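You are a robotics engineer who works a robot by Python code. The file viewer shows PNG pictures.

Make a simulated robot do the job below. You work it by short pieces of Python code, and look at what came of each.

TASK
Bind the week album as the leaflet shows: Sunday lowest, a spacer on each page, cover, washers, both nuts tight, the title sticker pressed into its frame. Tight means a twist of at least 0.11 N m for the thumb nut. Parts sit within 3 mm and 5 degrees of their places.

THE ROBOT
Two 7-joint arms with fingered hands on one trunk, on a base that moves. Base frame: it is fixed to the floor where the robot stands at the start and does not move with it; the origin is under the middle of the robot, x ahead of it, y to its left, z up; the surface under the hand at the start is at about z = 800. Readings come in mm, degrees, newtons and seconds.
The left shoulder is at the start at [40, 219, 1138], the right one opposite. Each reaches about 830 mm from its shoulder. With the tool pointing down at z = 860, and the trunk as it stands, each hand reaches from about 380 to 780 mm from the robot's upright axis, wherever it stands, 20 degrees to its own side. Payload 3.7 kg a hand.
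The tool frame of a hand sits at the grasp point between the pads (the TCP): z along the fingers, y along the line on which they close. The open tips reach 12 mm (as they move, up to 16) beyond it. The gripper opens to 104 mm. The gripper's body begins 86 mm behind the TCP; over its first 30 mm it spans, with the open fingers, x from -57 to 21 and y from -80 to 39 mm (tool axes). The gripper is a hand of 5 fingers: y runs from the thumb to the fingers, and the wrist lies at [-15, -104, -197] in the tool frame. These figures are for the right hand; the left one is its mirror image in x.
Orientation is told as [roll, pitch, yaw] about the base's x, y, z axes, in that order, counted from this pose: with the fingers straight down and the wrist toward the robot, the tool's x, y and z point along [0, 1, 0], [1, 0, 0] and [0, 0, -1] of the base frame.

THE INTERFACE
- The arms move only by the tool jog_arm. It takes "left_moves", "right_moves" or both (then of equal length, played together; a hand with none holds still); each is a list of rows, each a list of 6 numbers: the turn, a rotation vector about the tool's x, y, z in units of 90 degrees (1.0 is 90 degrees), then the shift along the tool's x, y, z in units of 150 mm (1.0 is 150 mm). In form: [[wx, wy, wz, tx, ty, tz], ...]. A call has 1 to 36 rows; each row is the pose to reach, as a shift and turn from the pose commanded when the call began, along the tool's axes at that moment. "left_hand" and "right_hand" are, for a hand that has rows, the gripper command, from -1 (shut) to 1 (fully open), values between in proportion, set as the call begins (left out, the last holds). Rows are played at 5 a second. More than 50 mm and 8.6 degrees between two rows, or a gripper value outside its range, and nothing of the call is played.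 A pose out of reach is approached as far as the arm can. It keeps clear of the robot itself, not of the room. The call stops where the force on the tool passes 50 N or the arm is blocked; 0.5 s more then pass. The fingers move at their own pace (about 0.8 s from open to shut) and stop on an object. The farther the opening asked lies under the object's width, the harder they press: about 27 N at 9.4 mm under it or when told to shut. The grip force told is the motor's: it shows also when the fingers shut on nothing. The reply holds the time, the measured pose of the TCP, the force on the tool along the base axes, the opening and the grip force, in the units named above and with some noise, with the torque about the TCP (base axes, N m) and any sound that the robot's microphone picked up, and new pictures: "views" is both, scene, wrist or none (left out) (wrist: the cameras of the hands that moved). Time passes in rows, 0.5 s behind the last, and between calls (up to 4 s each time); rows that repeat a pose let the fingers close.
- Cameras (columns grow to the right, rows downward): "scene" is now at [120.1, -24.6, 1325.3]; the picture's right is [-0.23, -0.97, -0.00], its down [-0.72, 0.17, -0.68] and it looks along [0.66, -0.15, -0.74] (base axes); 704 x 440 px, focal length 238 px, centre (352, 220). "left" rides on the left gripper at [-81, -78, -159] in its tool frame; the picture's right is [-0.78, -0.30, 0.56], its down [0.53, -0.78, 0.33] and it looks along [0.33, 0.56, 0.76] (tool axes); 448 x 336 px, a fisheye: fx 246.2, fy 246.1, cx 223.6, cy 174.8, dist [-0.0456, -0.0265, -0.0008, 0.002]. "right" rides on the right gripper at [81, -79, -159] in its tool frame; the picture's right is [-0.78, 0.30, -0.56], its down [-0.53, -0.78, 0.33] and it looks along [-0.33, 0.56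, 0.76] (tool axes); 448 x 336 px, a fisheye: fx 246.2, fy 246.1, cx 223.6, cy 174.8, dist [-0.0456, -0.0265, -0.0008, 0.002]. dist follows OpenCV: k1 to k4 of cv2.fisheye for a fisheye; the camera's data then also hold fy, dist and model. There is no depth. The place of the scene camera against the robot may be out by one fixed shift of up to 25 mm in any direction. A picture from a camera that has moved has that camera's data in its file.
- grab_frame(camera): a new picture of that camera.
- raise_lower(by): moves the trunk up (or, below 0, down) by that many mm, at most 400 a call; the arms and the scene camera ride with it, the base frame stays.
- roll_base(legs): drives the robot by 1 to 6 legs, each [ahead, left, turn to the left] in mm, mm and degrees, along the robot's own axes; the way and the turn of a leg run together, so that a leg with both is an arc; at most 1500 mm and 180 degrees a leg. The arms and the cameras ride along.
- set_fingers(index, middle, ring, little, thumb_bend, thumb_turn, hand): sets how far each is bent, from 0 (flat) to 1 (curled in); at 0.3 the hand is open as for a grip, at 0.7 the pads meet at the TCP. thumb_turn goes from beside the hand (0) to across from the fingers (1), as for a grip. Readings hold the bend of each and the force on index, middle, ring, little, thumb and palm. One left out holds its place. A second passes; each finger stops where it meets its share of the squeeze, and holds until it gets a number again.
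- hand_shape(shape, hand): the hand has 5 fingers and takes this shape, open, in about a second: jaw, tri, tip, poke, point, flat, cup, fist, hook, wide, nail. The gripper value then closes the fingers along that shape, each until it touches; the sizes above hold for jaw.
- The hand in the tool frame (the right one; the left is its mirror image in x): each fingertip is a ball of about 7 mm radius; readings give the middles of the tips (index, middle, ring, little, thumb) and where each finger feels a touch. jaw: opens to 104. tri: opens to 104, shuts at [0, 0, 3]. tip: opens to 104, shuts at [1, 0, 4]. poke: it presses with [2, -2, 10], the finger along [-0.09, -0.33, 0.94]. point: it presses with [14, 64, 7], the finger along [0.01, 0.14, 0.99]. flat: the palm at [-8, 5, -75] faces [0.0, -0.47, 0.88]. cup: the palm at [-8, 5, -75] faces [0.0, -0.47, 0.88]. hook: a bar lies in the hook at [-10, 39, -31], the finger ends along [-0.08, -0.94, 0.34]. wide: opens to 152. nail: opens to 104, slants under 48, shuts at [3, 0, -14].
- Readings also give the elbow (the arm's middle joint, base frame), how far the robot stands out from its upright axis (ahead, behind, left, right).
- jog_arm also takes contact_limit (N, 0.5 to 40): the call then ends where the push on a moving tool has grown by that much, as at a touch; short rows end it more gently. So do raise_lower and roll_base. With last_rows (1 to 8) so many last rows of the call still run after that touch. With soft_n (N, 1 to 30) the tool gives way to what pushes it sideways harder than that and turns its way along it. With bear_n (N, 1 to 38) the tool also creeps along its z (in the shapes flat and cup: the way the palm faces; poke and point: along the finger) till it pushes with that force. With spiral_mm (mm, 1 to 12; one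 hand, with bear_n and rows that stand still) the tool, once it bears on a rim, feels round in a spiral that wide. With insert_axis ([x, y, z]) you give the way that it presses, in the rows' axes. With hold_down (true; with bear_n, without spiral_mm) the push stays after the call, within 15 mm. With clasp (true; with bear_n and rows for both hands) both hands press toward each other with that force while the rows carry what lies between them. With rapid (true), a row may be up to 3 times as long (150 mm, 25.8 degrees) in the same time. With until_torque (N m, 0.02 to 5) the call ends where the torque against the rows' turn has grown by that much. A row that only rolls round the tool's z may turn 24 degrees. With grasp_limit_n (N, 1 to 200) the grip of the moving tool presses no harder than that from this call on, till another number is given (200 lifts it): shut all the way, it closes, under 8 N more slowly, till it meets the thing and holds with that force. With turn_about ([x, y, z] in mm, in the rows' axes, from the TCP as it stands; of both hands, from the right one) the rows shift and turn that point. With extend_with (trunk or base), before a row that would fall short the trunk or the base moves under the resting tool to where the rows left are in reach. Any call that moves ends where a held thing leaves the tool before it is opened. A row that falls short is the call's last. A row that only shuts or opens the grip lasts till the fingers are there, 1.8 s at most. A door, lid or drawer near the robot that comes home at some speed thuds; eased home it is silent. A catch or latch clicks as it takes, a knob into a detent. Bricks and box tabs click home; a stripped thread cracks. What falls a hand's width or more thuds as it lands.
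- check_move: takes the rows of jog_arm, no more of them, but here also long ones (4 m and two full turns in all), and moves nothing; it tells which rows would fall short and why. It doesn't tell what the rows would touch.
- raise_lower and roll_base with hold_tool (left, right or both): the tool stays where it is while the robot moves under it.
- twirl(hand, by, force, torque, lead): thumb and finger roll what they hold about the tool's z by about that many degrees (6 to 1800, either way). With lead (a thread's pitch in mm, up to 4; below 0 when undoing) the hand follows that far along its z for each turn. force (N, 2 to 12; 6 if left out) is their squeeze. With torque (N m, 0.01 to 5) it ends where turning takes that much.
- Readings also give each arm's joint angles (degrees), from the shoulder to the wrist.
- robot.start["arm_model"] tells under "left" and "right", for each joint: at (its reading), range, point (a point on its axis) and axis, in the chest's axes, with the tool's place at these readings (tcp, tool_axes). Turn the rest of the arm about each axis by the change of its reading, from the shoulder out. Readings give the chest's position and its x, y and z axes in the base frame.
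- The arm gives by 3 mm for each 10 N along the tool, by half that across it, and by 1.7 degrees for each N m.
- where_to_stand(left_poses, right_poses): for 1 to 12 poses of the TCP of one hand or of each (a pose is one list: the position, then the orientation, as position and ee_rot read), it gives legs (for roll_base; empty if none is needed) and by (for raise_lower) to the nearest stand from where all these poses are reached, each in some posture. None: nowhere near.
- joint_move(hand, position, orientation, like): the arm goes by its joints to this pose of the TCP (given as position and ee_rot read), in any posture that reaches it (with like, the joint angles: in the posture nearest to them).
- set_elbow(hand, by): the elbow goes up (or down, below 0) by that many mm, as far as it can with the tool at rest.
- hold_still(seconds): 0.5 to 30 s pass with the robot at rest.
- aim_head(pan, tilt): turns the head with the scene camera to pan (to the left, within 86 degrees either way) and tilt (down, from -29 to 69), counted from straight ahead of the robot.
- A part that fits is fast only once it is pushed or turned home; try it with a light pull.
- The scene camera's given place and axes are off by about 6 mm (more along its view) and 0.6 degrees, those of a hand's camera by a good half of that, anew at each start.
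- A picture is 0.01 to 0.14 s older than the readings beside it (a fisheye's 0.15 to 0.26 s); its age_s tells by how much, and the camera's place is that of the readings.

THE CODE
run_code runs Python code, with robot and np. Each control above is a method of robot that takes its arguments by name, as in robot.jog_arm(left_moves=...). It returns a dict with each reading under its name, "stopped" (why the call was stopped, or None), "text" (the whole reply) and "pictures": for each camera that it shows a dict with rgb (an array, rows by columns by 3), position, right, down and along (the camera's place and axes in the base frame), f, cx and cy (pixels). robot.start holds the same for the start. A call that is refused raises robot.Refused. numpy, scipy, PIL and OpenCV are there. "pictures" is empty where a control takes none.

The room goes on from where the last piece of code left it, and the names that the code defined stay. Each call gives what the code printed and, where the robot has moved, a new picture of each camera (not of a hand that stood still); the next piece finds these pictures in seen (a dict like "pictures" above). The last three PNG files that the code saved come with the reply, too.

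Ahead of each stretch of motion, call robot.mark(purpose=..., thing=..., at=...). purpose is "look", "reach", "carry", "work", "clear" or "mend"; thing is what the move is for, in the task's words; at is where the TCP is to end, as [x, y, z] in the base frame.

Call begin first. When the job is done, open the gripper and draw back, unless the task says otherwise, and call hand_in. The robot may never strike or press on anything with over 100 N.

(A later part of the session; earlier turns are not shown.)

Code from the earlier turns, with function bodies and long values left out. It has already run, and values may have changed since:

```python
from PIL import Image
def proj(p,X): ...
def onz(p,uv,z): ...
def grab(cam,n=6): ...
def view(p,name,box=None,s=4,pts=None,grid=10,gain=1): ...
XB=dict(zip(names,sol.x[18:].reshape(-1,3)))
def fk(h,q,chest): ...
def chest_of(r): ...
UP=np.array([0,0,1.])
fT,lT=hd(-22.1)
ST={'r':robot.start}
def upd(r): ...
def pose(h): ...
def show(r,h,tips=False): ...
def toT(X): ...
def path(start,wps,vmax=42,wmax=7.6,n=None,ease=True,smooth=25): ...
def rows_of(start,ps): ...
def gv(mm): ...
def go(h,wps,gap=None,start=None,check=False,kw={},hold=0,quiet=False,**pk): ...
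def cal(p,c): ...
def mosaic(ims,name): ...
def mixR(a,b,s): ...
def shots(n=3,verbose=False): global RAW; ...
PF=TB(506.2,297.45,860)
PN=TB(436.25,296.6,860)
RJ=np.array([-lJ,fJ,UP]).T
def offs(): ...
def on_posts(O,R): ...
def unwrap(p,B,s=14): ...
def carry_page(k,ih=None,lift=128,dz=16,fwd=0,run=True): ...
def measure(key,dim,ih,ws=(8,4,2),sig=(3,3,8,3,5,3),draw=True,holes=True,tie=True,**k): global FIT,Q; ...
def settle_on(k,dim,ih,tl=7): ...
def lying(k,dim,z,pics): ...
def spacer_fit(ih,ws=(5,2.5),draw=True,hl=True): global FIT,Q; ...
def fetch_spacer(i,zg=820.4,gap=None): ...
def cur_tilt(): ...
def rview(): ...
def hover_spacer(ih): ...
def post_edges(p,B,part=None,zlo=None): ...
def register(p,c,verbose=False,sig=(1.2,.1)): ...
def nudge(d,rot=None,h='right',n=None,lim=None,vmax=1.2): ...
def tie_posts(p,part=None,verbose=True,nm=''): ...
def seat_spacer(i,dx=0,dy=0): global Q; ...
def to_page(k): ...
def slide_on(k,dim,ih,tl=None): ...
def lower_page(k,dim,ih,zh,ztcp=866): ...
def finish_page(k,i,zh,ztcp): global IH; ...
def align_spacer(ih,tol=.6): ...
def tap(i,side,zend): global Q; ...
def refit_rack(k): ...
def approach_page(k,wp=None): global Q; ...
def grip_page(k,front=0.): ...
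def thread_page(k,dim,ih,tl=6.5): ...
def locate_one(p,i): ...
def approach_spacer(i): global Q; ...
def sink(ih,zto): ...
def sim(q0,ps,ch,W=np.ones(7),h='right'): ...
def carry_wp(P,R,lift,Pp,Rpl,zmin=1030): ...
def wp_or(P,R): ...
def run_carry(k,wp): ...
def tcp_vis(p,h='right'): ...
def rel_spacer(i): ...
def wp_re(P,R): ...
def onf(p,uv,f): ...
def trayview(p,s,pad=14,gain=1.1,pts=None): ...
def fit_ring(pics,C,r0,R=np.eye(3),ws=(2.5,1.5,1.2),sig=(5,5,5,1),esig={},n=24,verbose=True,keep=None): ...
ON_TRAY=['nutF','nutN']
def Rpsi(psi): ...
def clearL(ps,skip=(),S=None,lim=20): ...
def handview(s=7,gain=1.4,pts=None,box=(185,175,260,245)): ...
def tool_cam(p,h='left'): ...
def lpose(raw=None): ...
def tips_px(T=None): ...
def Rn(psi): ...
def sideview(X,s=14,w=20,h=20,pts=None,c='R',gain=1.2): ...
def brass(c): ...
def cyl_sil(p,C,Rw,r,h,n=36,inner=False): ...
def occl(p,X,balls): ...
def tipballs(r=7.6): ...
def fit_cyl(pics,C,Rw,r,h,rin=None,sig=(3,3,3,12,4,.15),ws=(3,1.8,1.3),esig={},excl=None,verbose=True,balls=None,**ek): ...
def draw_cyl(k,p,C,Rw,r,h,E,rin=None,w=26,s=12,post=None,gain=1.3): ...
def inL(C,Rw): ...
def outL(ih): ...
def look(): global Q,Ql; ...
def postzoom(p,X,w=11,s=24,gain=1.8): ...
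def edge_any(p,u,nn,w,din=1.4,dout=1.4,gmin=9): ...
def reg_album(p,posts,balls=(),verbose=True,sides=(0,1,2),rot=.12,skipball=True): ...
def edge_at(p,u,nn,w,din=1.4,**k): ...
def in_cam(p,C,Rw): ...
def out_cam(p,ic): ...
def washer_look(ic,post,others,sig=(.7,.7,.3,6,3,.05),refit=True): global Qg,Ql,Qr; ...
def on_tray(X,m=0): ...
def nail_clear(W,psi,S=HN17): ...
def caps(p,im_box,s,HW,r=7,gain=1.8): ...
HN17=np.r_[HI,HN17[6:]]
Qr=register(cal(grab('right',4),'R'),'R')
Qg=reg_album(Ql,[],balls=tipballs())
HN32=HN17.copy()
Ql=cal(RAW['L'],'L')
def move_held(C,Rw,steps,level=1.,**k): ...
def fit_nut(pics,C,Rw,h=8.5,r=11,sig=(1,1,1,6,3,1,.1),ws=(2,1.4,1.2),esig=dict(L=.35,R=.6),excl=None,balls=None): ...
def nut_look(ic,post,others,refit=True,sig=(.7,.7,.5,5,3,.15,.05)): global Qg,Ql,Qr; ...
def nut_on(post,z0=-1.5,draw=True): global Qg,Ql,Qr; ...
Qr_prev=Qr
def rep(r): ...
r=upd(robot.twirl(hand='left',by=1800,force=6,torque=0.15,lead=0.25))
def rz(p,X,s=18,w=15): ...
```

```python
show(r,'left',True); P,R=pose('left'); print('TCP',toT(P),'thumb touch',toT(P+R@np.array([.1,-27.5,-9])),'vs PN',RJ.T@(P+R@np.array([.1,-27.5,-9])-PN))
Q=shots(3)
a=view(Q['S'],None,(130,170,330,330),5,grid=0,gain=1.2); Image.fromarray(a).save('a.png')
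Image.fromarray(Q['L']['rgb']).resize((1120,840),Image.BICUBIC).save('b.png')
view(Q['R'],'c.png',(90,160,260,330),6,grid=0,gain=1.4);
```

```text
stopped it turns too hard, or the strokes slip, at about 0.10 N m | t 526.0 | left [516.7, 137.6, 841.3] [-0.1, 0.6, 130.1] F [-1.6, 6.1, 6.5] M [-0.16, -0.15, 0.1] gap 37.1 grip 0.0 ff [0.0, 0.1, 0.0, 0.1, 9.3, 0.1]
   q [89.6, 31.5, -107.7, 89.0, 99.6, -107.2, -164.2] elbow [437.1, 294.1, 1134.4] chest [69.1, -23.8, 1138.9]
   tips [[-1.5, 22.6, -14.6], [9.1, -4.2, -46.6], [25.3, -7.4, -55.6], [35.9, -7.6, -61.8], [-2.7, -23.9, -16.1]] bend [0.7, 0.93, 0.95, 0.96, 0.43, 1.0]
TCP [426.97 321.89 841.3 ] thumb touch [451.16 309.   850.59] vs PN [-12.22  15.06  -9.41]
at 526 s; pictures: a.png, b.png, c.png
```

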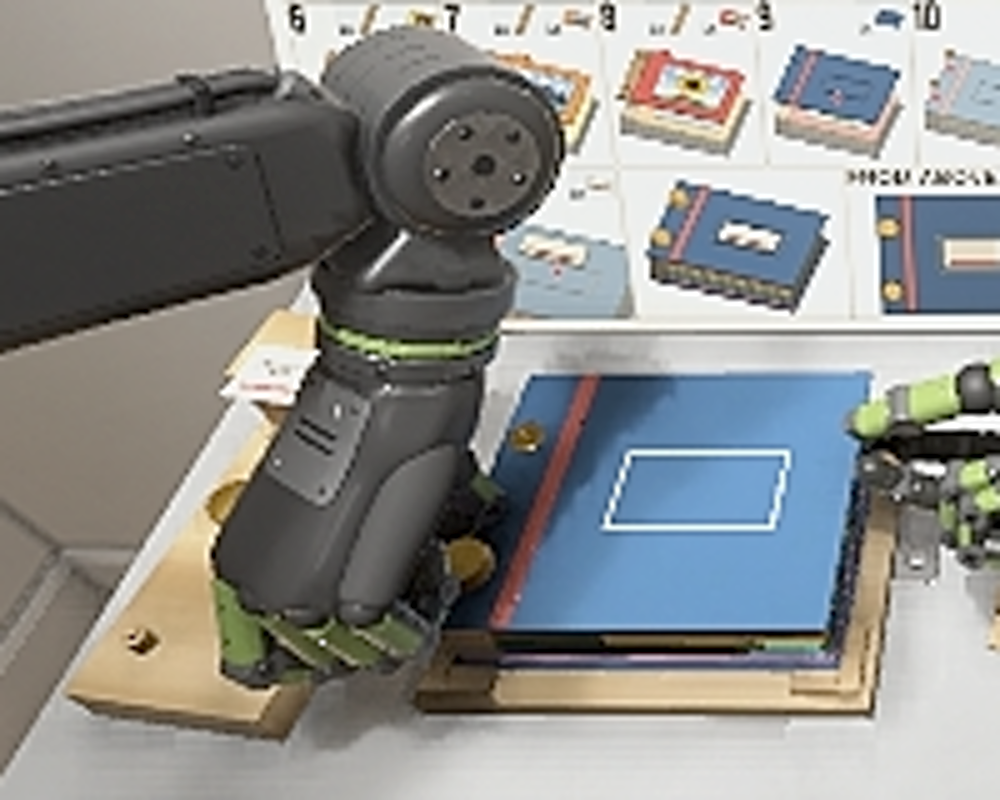

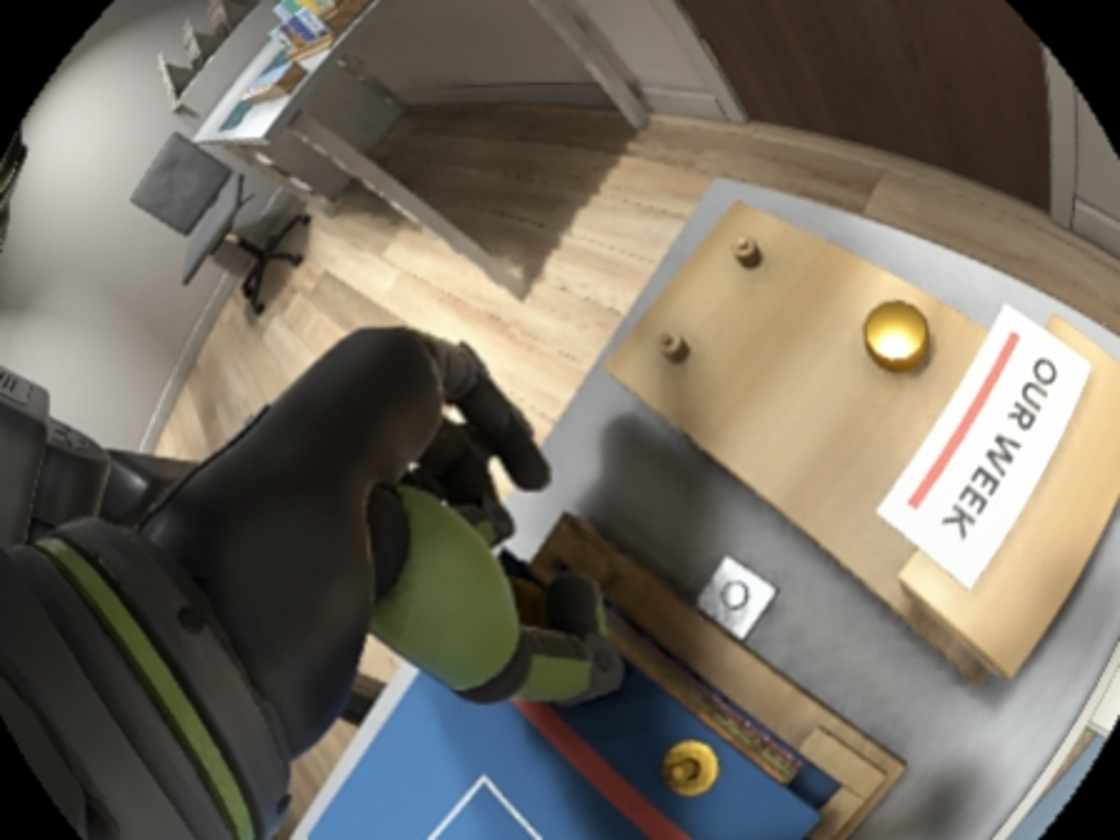

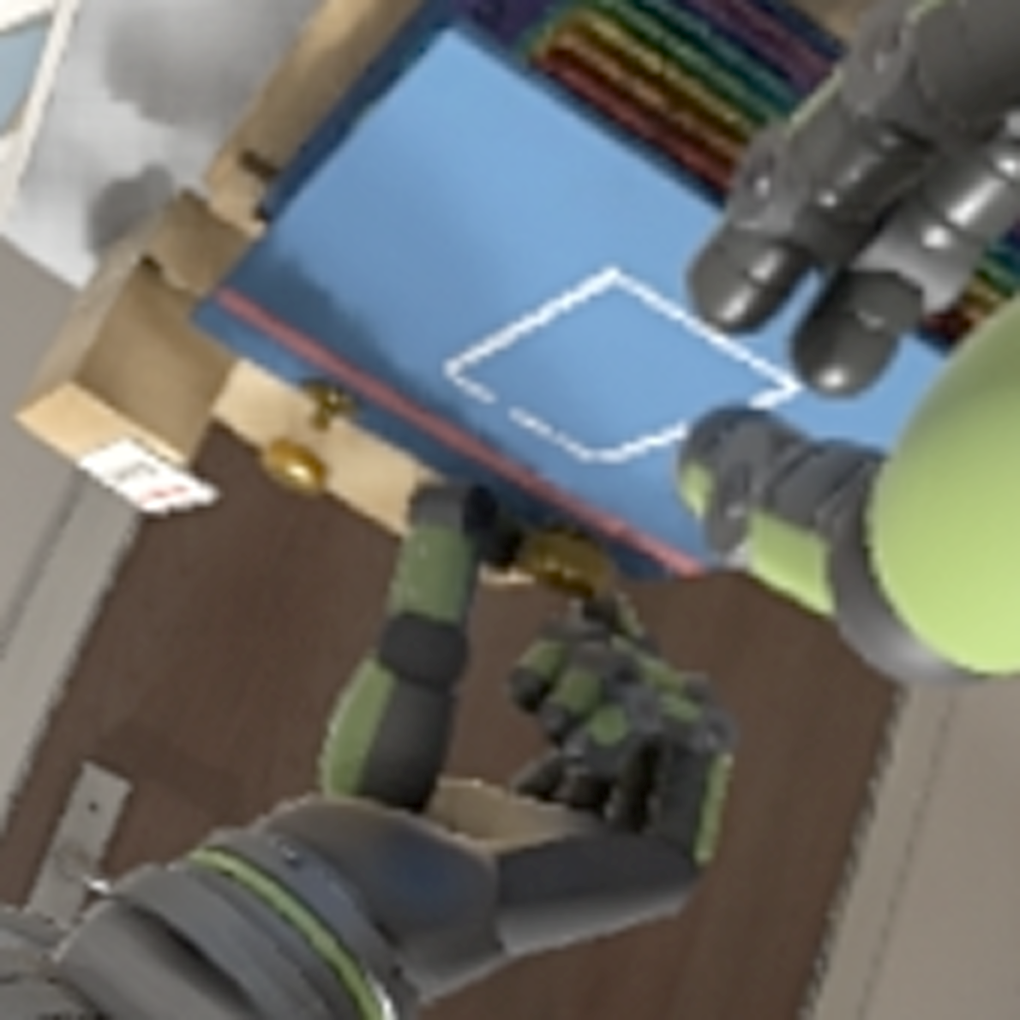

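```python
Ql=cal(RAW['L'],'L')
Cn,_,E=fit_cyl(dict(L=Q['L'],R=Q['R']),np.r_[XB['nutF'][:2],825.5],np.eye(3),10.9,9.2,sig=(3,3,1.5,.01,.01,.1),ws=(3,2,1.3),esig=dict(R=.7),balls=[]); print('nutF',toT(Cn)); XB['nutF']=Cn+UP*7
for psi in (52,58,64,70,76): Rw=Rn(psi); print(psi,clearL([(np.r_[(Cn-Rw@[-3,-.5,0])[:2],818.5],Rw)],S=HN32,skip=('nutF',)))
P,R=pose('left'); ch=chest_of(ST['r']); q0=np.array(ST['r']['left_joint angles'])
Rw=Rn(68); G=np.r_[(Cn-Rw@[-3,-.5,0])[:2],818.5]; A=G+UP*16
X0=P+UP*42; X1=np.r_[(G-fT*8)[:2],880]
psis=np.linspace(-208,68,10)
wp=[(P+UP*12+lT*2,R),(X0,Rn(-200))]+[(X0+(X1-X0)*i/9,Rn(p)) for i,p in enumerate(psis)][1:]+[(A,Rw)]
ps=path((P,R),wp,vmax=22,wmax=8.3,smooth=8); print(len(ps),clearL(ps[1:],S=HN32))
o=sim(q0,ps,ch,h='left')
for (q,el),(p_,_) in list(zip(o,ps))[::4]: print(q.round(),toT(el).round(),np.linalg.norm(fk('left',q,ch)[0]-p_).round(1))
print(robot.check_move(left_moves=rows_of((P,R),ps[:20]))['text'][:200])
```

```text
in tool [-126.24    3.28   16.79] normal in tool [-0.   -0.01 -1.  ] tilt 0.0 r 10.79 {'L': (38, 0.35), 'R': (37, 0.37)}
nutF [483.4  436.14 825.97]
52 {'block': (18.4, 0, 16), 'sticker': (16.7, 0, 17)}
58 {}
64 {}
70 {}
76 {}
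38 {'nutF': (13.0, 36, 36)}
[  90.   31. -107.   89.  100. -108. -164.] [ 293.  440. 1135.] 0.0
[  91.   34. -104.   79.  114. -110. -147.] [ 283.  450. 1141.] 0.0
[  90.   40. -102.   74.  123. -101. -126.] [ 257.  474. 1135.] 0.0
[  89.   50. -101.   78.  129.  -87. -104.] [ 214.  504. 1133.] 0.0
[  90.   61. -102.   88.  128.  -67.  -79.] [ 160.  528. 1135.] 0.0
[  94.   69. -107.  100.  114.  -46.  -43.] [ 112.  540. 1143.] 0.0
[ 100.   73. -113.  112.   77.  -39.   17.] [  92.  543. 1149.] 0.0
[  97.   69. -111.  117.   50.  -57.   69.] [ 113.  540. 1148.] 0.0
[  95.   59. -109.  114.   48.  -81.  101.] [ 165.  526. 1148.] 0.0
[  90.   52. -109.  106.   49.  -86.  116.] [ 203.  510. 1131.] 0.0
every row is in reach
left fingertips at the last pose, as now bent (base frame): [[568.0, 162.0, 894.0], [573.0, 191.0, 927.0], [588.0, 198.0, 935.0], [599.0, 201.0, 942.0], [557.0, 208.0, 896.0]]
at 526 s; pictures: scene
```

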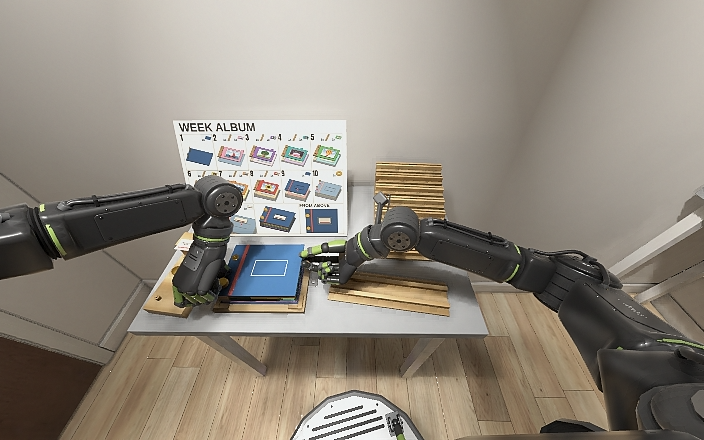

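```python
for psi in (34,40,46): Rw=Rn(psi); print(psi,clearL([(np.r_[(Cn-Rw@[-3,-.5,0])[:2],818.5],Rw)],S=HN32,skip=('nutF',)))
Rw=Rn(46); G=np.r_[(Cn-Rw@[-3,-.5,0])[:2],819]; A=G+UP*16; X1=np.r_[(G-fT*8)[:2],878]
psis=np.linspace(-208,46,10)
wp=[(P+UP*14+lT*2,R),(X0,Rn(-200))]+[(X0+(X1-X0)*i/9,Rn(p)) for i,p in enumerate(psis)][1:]+[(A,Rw)]
ps=path((P,R),wp,vmax=22,wmax=8.3,smooth=8); print(len(ps),clearL(ps[1:],S=HN32))
robot.mark(purpose='reach',thing='second thumb nut',at=[float(x) for x in G])
r=upd(robot.jog_arm(left_moves=rows_of((P,R),ps[:36]),left_hand=gv(32))); show(r,'left',True)
Q=shots(4,verbose=True); Ql=cal(RAW['L'],'L'); Pv,Rv=lpose()
C,Rw_,E=fit_cyl(dict(L=Ql),Cn,np.eye(3),10.9,9.2,sig=(2,2,.01,.01,.01,.2),ws=(3,2,1.3)); print(toT(C))
mosaic([draw_cyl('L',Ql,C,Rw_,10.9,9.2,E,w=30,s=10,gain=1.4),rz(Q['R'],PN),draw_cyl('S',Q['S'],PN-UP*5,np.eye(3),10.9,9.2,[],w=15,s=16,gain=1.2)],'a.png')
```

```text
34 {'block': (5.4, 0, 16), 'sticker': (6.9, 0, 17)}
40 {'block': (9.7, 0, 16), 'sticker': (10.1, 0, 17)}
46 {'block': (14.0, 0, 16), 'sticker': (13.4, 0, 17)}
36 {'sticker': (17.4, 32, 3), 'block': (17.4, 34, 9), 'nutF': (13.4, 34, 36)}
stopped None | t 533.7 | left [612.5, 221.8, 835.0] [-0.1, -0.7, 23.5] F [-0.3, 0.4, -0.3] M [0.0, 0.0, -0.02] gap 31.5 grip 0.1 ff [0.0, 0.0, 0.0, 0.0, 0.1, 0.1]
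   q [93.2, 58.6, -114.9, 110.0, 43.1, -69.5, 99.1] elbow [353.6, 421.2, 1141.2] chest [70.6, -24.4, 1137.0]
   tips [[-1.5, 22.6, -14.6], [9.1, -4.2, -46.6], [24.4, -6.6, -56.6], [35.9, -7.6, -61.8], [-2.2, -23.5, -15.2]] bend [0.7, 0.93, 0.95, 0.96, 0.5, 1.0]
reg R 21 [('JC3', [2.5, 2.2])] [-0.71 -0.36 -0.33  0.09  0.06  0.03] 0.04
reg L 2 [] [-0.86 -0.72  0.24  0.01 -0.02 -0.02] 0.05
reg S 89 [] [ 0.    0.03 -0.13 -0.01 -0.01  0.01] 0.02
in tool [ 0.87 -1.26  8.26] normal in tool [-0.    0.01 -1.  ] tilt 0.0 r 11.65 {'L': (23, 0.47)}
[481.62 434.88 825.94]
at 534 s; pictures: scene, left, a.png
```

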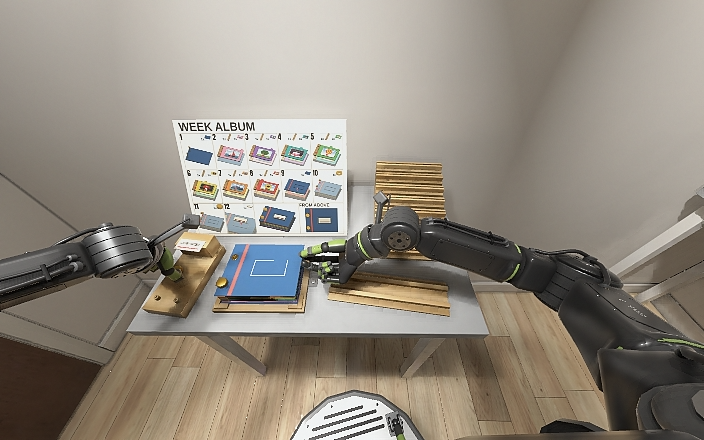

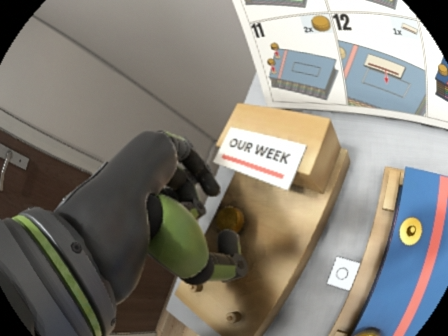

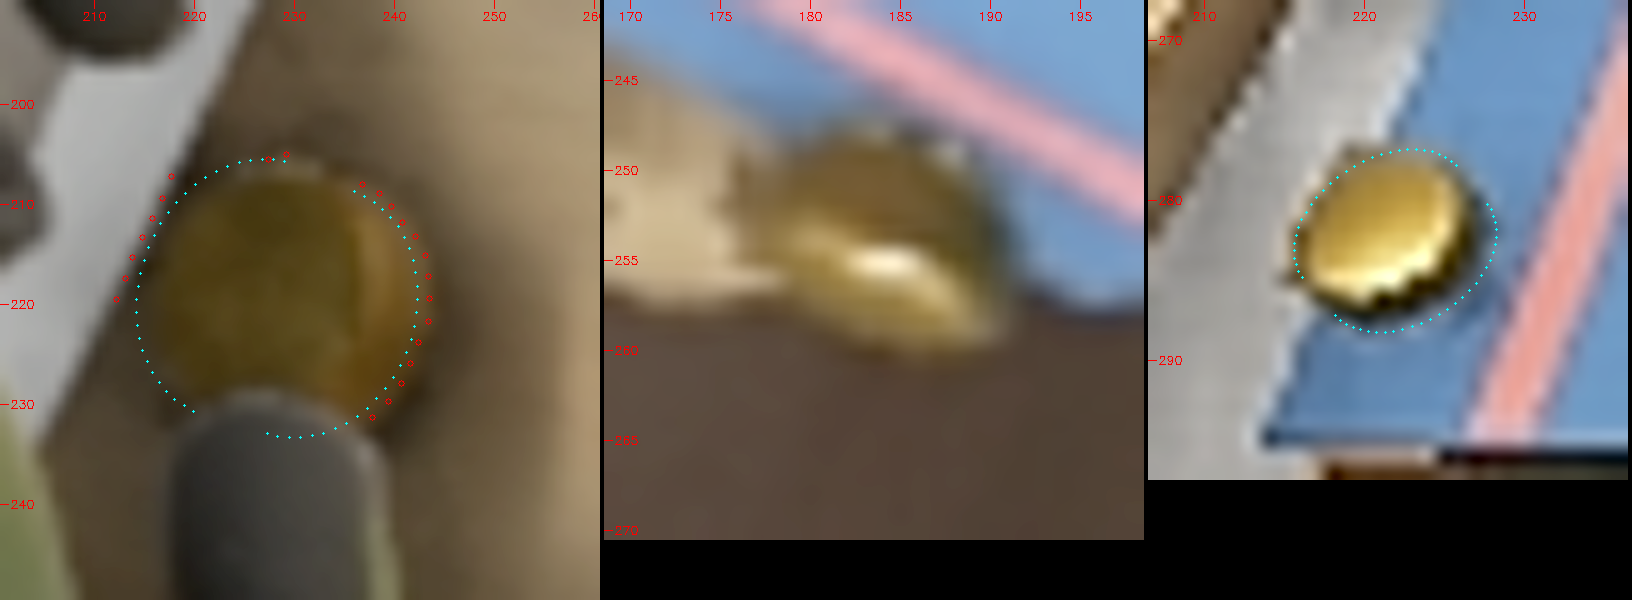

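```python
Q=shots(6); Ql=cal(RAW['L'],'L'); Pv,Rv=lpose(); print(ST['r'].get('clock'),toT(Pv),toT(pose('left')[0]))
C,Rw_,E=fit_cyl(dict(L=Ql),np.r_[np.reshape(onz(Ql,(229.7,219.3),830.5),-1)[:2],826],np.eye(3),10.9,9.2,sig=(1,1,.01,.01,.01,.05),ws=(1.3,1.0),excl=lambda k,u:u[0]<222); print(toT(C))
ims=[draw_cyl('L',Ql,C,Rw_,10.9,9.2,E,w=24,s=10,gain=1.6)]
for z in (-5,-3.5):
    ims.append(np.vstack([draw_cyl('R',Q['R'],PN+UP*z,np.eye(3),10.9,9.2,[],w=12,s=14,gain=1.3),draw_cyl('S',Q['S'],PN+UP*z,np.eye(3),10.9,9.2,[],w=12,s=14,gain=1.2)]))
mosaic(ims,'a.png')
```

```text
533.7 [483.03 435.11 834.21] [484.05 435.94 835.  ]
in tool [-0.22 -1.74  8.19] normal in tool [-0.    0.01 -1.  ] tilt 0.0 r 10.91 {'L': (20, 0.32)}
[482.05 433.78 826.  ]
at 534 s; pictures: a.png
```

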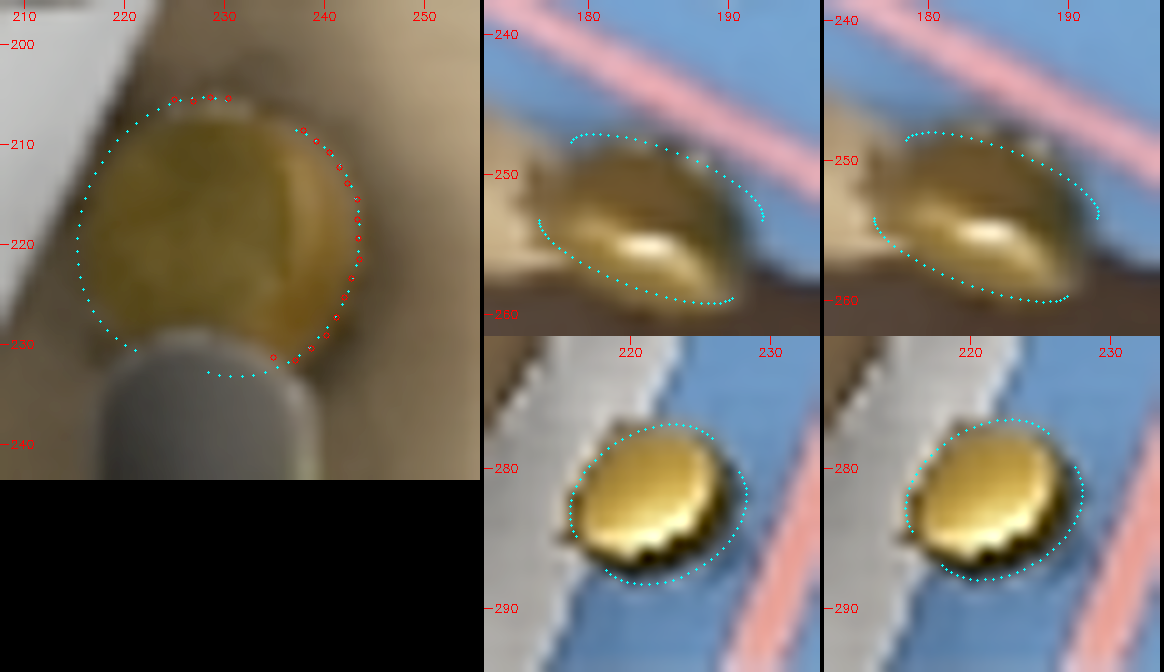

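```python
w=Rv.T@(C-Pv); d=Rv@np.r_[w[:2]-[-3.9,-.6],0]; P,R=pose('left'); dz=818.6-(Pv[2]+P[2])/2
robot.mark(purpose='reach',thing='second thumb nut',at=[float(x) for x in P+d+UP*dz])
r=go('left',[(P+d+UP*dz*.35,R),(P+d+UP*dz,R)],vmax=4.5,smooth=1,kw=dict(contact_limit=2.5)); print(r.get('left_touch'))
r=upd(robot.jog_arm(left_moves=[[0.]*6]*3,left_hand=-1,grasp_limit_n=8)); show(r,'left',True); print(r.get('left_touch'))
RAW['L']=grab('left',6); Ql=cal(RAW['L'],'L'); Pv,Rv=lpose()
C,Rw_,E=fit_cyl(dict(L=Ql),np.r_[(Pv+Rv@[-3.5,-.8,-8])[:2],826.],np.eye(3),10.9,9.2,sig=(2,2,.01,.01,.01,.1),ws=(2,1.5,1.2),balls=tipballs(6.5)); NCb=in_cam(Ql,C,Rw_); NI=inL(C,Rw_); print(NCb[0])
Image.fromarray(draw_cyl('L',Ql,C,Rw_,10.9,9.2,E,w=28,s=10,gain=1.6)).save('a.png')
```

```text
stopped None | t 535.2 | left [609.6, 224.9, 818.6] [-0.2, -0.8, 23.6] F [0.9, -0.6, 1.4] M [0.01, -0.03, 0.01] gap 31.7 grip 0.0 ff [1.3, 0.1, 0.0, 0.0, 0.0, 0.0]
   q [92.6, 58.3, -117.3, 109.5, 41.2, -67.6, 101.1] elbow [355.4, 416.5, 1135.6] chest [70.4, -24.5, 1136.5]
[[-6.1, 19.3, -6.9], None, None, None, None]
stopped None | t 536.5 | left [610.5, 225.0, 817.2] [-0.2, -0.8, 23.5] F [0.5, 0.1, 0.9] M [0.03, -0.04, 0.0] gap 18.6 grip 3.6 ff [6.4, 0.1, 0.0, 0.0, 5.2, 0.0]
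   q [92.5, 58.3, -117.3, 109.4, 41.2, -67.6, 101.1] elbow [356.7, 417.5, 1136.7] chest [70.5, -24.3, 1136.5]
   tips [[-3.0, 14.9, -13.7], [9.0, -2.2, -51.0], [23.6, -7.3, -59.8], [36.3, -8.1, -64.9], [-2.3, -17.0, -15.8]] bend [0.73, 0.96, 0.98, 0.99, 0.5, 1.0]
[[-5.8, 12.2, -12.9], None, None, None, [-4.7, -11.9, -16.2]]
in tool [-3.97 -1.06 -8.32] normal in tool [-0.    0.01 -1.  ] tilt 0.0 r 10.96 {'L': (21, 0.7)}
[  0.71  30.27 190.37]
at 536 s; pictures: scene, left, a.png
```

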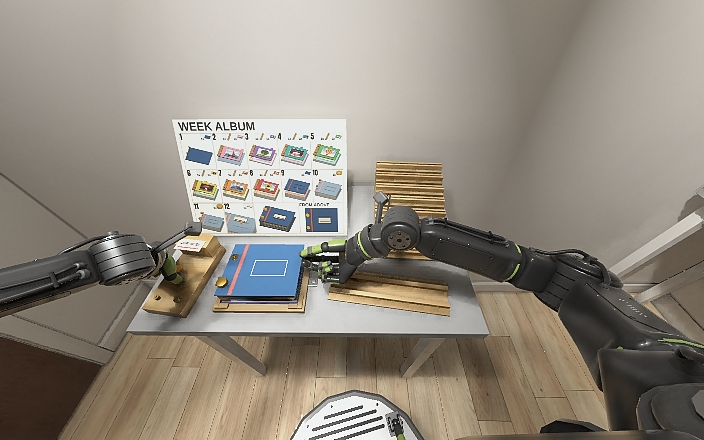

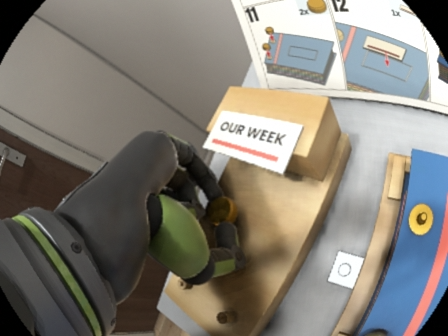

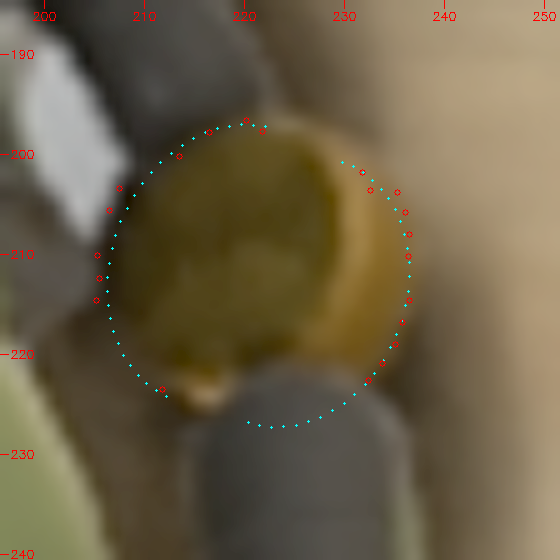

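```python
P,R=pose('left'); Rt=Rn(20); B=PF+UP*13-Rt@NI[0]
robot.mark(purpose='carry',thing='second thumb nut',at=[float(x) for x in B-UP*14])
if 'nutF' in ON_TRAY: ON_TRAY.remove('nutF')
ps=[(P+UP*4,R),(P+UP*12-fT*1,R)]; ps+=path(ps[-1],[(P+UP*46-fT*14-lT*8,R),(B+UP*16+lT*50-fT*22,mixR(R,Rt,.7)),(B+UP*5,Rt),(B,Rt)],vmax=26,smooth=12); print(clearL(ps,S=HN17))
r=upd(robot.jog_arm(left_moves=rows_of((P,R),ps))); show(r,'left',True); print(r.get('left_touch'))
NC1,e=nut_look(NCb,PF,[],sig=(1,1,.6,7,4,.1,.05))
```

```text
{'block': (14.4, 0, 16), 'sticker': (13.7, 0, 17), 'PF': (13.7, 10, 36), 'album': (18.8, 10, 0)}
stopped None | t 539.2 | left [582.8, 88.5, 864.7] [0.2, -0.3, -1.7] F [-0.1, -1.2, -0.2] M [-0.01, 0.0, 0.01] gap 18.6 grip 3.2 ff [3.6, 0.0, 0.0, 0.0, 3.6, 0.1]
   q [97.1, 47.2, -113.6, 116.8, 46.1, -66.9, 90.4] elbow [399.2, 372.3, 1154.1] chest [69.7, -24.7, 1135.4]
   tips [[-3.0, 14.9, -13.7], [8.9, -4.4, -54.8], [24.8, -6.3, -61.9], [36.6, -7.5, -68.3], [-2.7, -17.6, -15.0]] bend [0.73, 0.98, 1.0, 1.0, 0.5, 1.0]
[[-5.6, 11.2, -14.7], None, None, None, [-4.0, -12.2, -15.2]]
reg: cam shift [-0.82 -0.5  -0.3 ] rot [-0.05 -0.03 -0.04] cover [ 0.03  0.02 -0.1 ] 53 0.25 0 []
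guess vs post [ 0.3  -0.91 12.91] normal [0.   0.01 1.  ]
h 9.17 r 10.84 normal [-0.09 -0.    1.  ] {'L': (43, 0.42), 'R': (38, 0.49)}
underside vs post [ 2.9  -0.34 13.45]
at 539 s; pictures: scene, left, a.png
```

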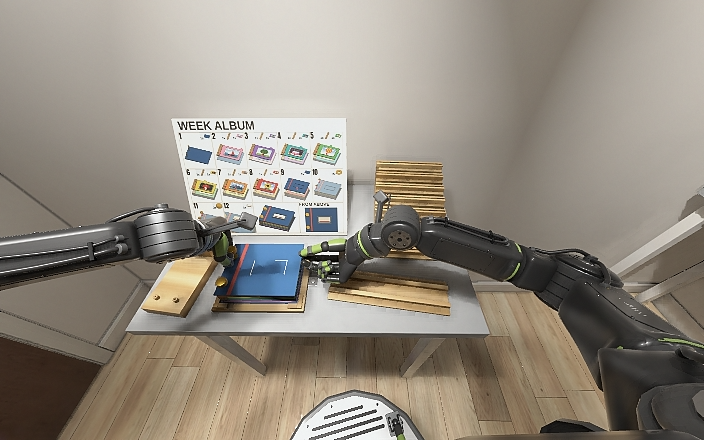

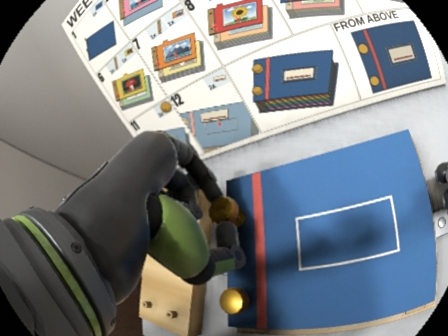

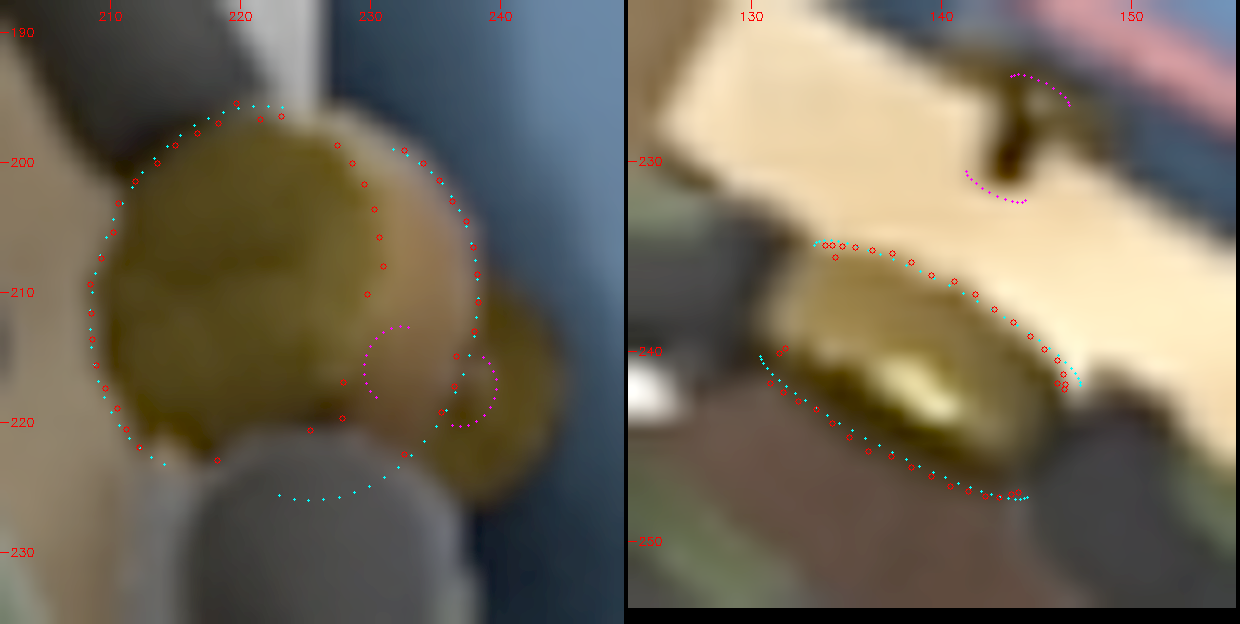

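```python
C,Rw=out_cam(Qg,NC1)
r=move_held(C,Rw,[[-e[0],-e[1],-4],[-e[0],-e[1],4.8-e[2]]],level=.85,vmax=3.2,wmax=1.8,smooth=.5); print(r.get('left_touch'))
NC2,e=nut_look(NC1,PF,[],sig=(.7,.7,.4,4,3,.1,.05))
```

```text
stopped None | t 540.5 | left [582.4, 92.3, 856.4] [4.3, -1.6, -1.9] F [0.9, 0.1, -0.2] M [0.02, 0.0, -0.01] gap 18.6 grip 3.4 ff [3.5, 0.1, 0.0, 0.1, 3.7, 0.1]
   q [96.4, 45.1, -114.7, 116.7, 43.4, -70.4, 91.1] elbow [402.6, 362.0, 1154.2] chest [69.6, -24.7, 1135.4]
[[-5.4, 11.4, -14.3], None, None, None, [-3.8, -12.3, -15.5]]
reg: cam shift [-0.14  0.75  2.23] rot [-0.01 -0.02 -0.05] cover [ 0.01 -0.03 -0.09] 43 0.16 0 []
guess vs post [-0.23 -0.24  6.51] normal [-0.01 -0.    1.  ]
h 9.14 r 10.84 normal [-0.02 -0.02  1.  ] {'L': (44, 0.36), 'R': (40, 0.5)}
underside vs post [ 0.13 -0.24  6.78]
at 541 s; pictures: scene, left, a.png
```

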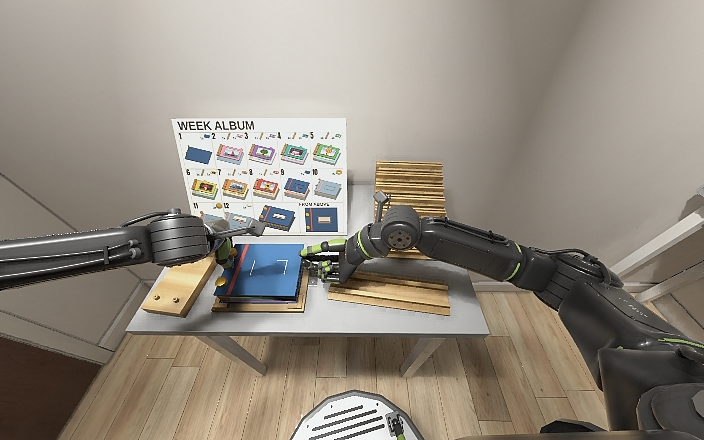

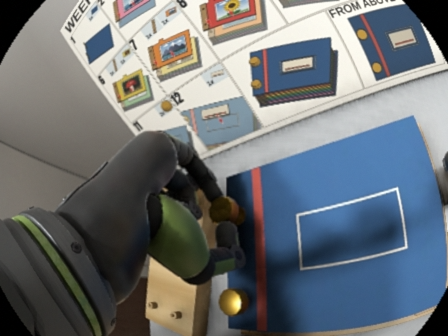

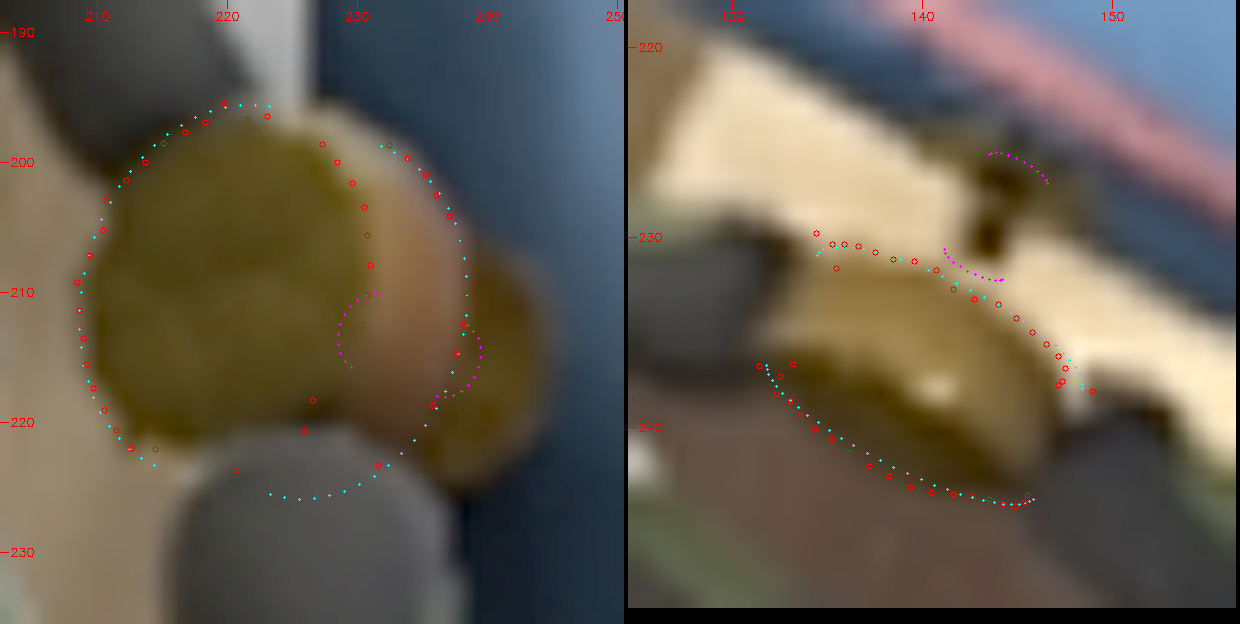

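```python
r=nudge([[0,.25,-3],[0,.25,-8.3]],h='left',vmax=1.15,lim=2); print(r.get('left_touch'))
NC3,e=nut_look(NC2,PF,[],sig=(.7,.7,.7,5,3,.1,.05))
```

```text
stopped stopped in row 7 (left hand): the force on the tool changed by as much as was asked; the commanded pose now lies on the row's line, as far along as the tool got | t 542.5 | left [583.6, 92.6, 849.6] [4.3, -1.6, -1.9] F [-3.6, 0.3, 0.2] M [-0.03, -0.03, -0.03] gap 18.2 grip 4.9 ff [2.6, 0.0, 0.0, 0.0, 5.2, 0.0]
   q [95.5, 45.0, -114.8, 116.1, 42.4, -69.9, 91.3] elbow [401.9, 360.7, 1149.7] chest [68.7, -23.8, 1135.7]
[[-3.9, 10.0, -15.8], None, None, None, [-3.2, -12.1, -16.0]]
reg: cam shift [-0.49  0.26  1.27] rot [-0.03 -0.01 -0.06] cover [ 0.02 -0.01 -0.11] 36 0.19 0 []
guess vs post [-0.66  0.16 -1.24] normal [-0.02 -0.02  1.  ]
h 9.20 r 10.85 normal [-0.08  0.04  1.  ] {'L': (47, 0.52), 'R': (40, 0.61)}
underside vs post [-0.18  0.29 -1.31]
at 543 s; pictures: scene, left, a.png
```

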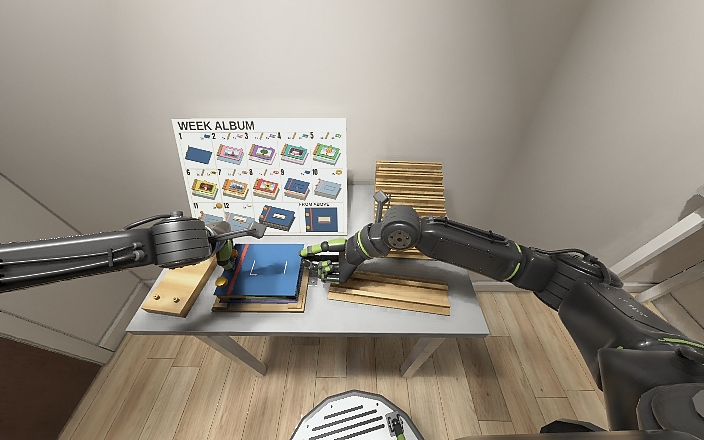

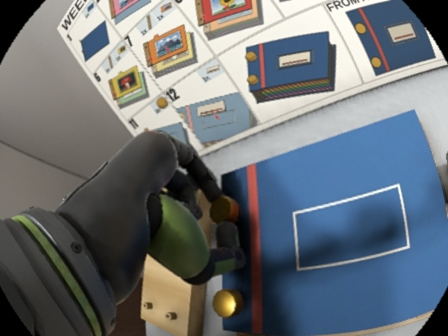

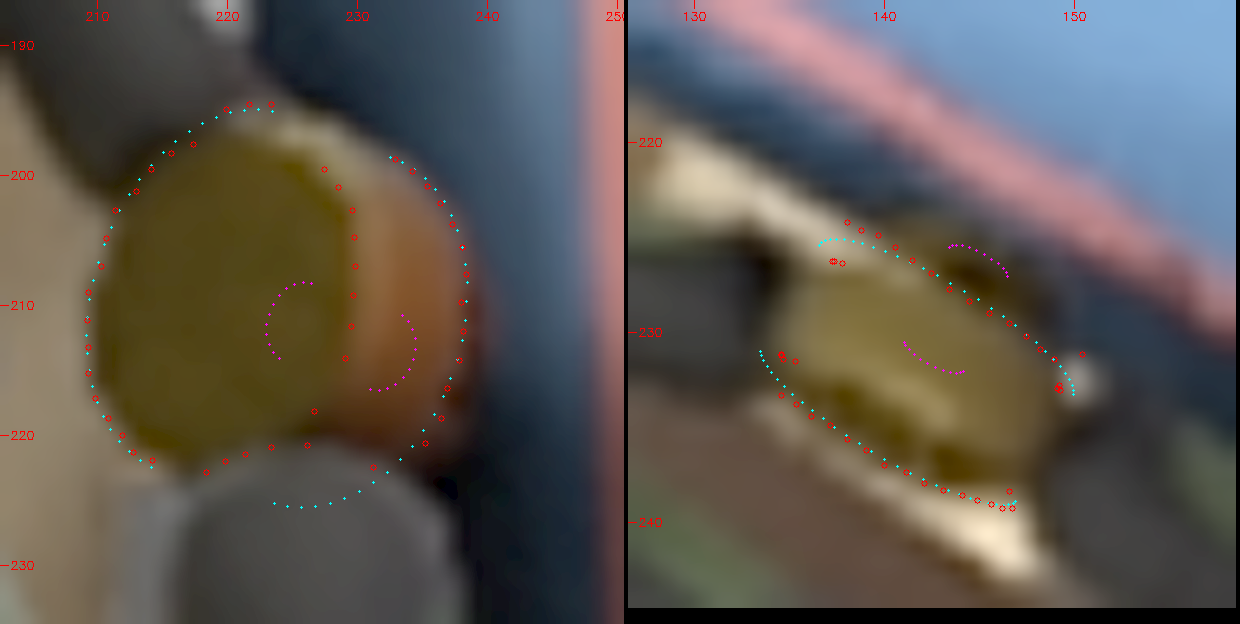

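```python
robot.mark(purpose='work',thing='second thumb nut',at=[float(x) for x in pose('left')[0]])
P,R=pose('left'); Pv,Rv=lpose(); Pg=Pv+Qg['position']-Ql['position']
Rt=Rn(20); Bt=np.r_[PF[:2],862.8]-Rt@[-3.6,-.8,-14.6]; d=Bt-Pg; print('shift',RJ.T@d)
ps=[(P,R)]*2+path((P,R),[(P+d,Rt@Rv.T@R)],n=3)
r=upd(robot.jog_arm(left_moves=rows_of((P,R),ps),left_hand=gv(24))); show(r,'left',True); print(r.get('left_touch'))
z0=nut_on(PF,-2)
```

```text
shift [ 4.65  0.34 -1.98]
stopped None | t 544.6 | left [582.8, 88.7, 849.2] [-0.1, -1.0, -2.2] F [-0.9, -0.3, -0.6] M [-0.03, 0.01, -0.03] gap 24.4 grip 0.1 ff [0.0, 0.0, 0.1, 0.1, 0.0, 0.0]
   q [94.5, 47.2, -113.7, 116.4, 42.6, -65.9, 91.5] elbow [396.4, 373.1, 1144.7] chest [69.2, -23.7, 1135.7]
   tips [[-1.7, 18.9, -14.2], [9.4, -3.6, -49.2], [24.8, -6.3, -60.4], [37.1, -7.0, -64.9], [-2.2, -19.9, -14.6]] bend [0.72, 0.94, 0.98, 0.99, 0.5, 1.0]
None
reg: cam shift [-0.11 -0.01 -0.1 ] rot [-0.07 -0.01 -0.07] cover [ 0.    0.   -0.15] 46 0.26 0 []
h 9.16 r 10.83 normal [-0.1  -0.01  0.99] {'L': (48, 0.36), 'R': (40, 0.38)}
underside vs post [ 0.26 -0.02 -1.01] hand vs post [-0.46  0.28  3.73]
at 545 s; pictures: scene, left, a.png
```

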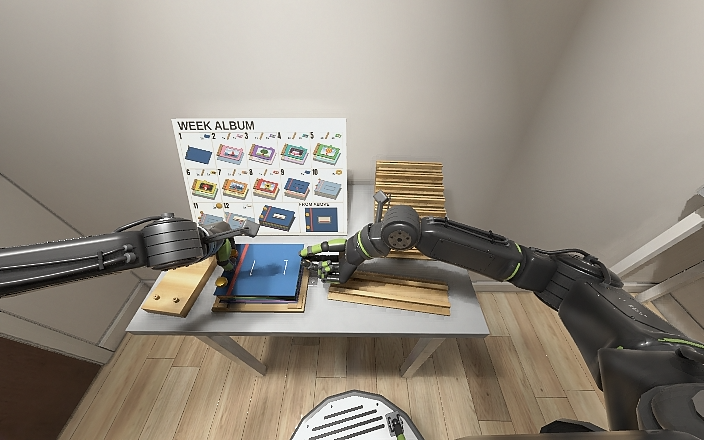

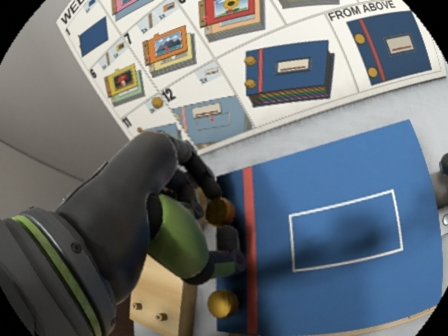

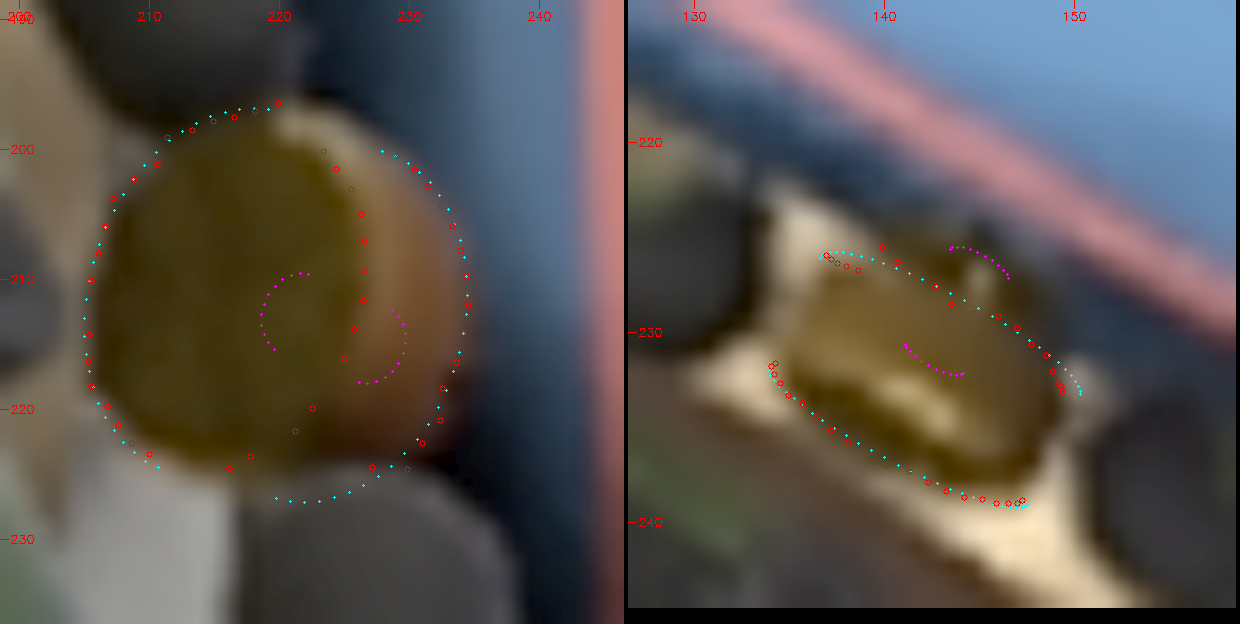

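```python
Qr_prev=Qr
r=upd(robot.twirl(hand='left',by=900,force=6,lead=0.7)); rep(r); show(r,'left')
z1=nut_on(PF,-3)
mosaic([rz(Qr_prev,PF),rz(Qr,PF),rz(Qr,PN)],'b.png')
```

```text
['clock: 600.2', 'left_position: [583.5, 88.6, 847.4]', 'left_ee_rot: [0.0, -1.0, -2.2]', 'left_force: [0.1, -0.3, 0.3]', 'left_mean force: [-0.57, -0.04, 0.31]', 'left_moment: [0.02, -0.02, 0.01]', 'left_finger_gap: 25.9', 'left_gripper_force: 0.1', 'left_finger forces: [0.1, 0.1, 0.0, 0.0, 0.0, 0.0]', 'left_fingertips: [[-2.9, 20.1, -14.8], [7.4, -3.4, -51.6], [25.2, -6.1, -58.4], [37.1, -7.0, -64.9], [-4.2, -20.6, -14.5]]', 'fingers rolled: 899.0', 'strokes: 27'] None
stopped None | t 600.2 | left [583.5, 88.6, 847.4] [0.0, -1.0, -2.2] F [0.1, -0.3, 0.3] M [0.02, -0.02, 0.01] gap 25.9 grip 0.1 ff [0.1, 0.1, 0.0, 0.0, 0.0, 0.0]
   q [94.2, 47.0, -113.7, 116.2, 42.3, -65.9, 91.7] elbow [394.3, 371.8, 1145.1] chest [71.0, -24.9, 1134.9]
reg: cam shift [ 0.08  0.53 -0.4 ] rot [-0.02 -0.   -0.04] cover [-0.   -0.02 -0.07] 45 0.3 0 []
h 9.19 r 10.86 normal [-0.09  0.    1.  ] {'L': (47, 0.37), 'R': (38, 0.46)}
underside vs post [ 0.17 -0.13 -3.39] hand vs post [0.5  0.23 1.45]
at 600 s; pictures: scene, a.png, b.png
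```

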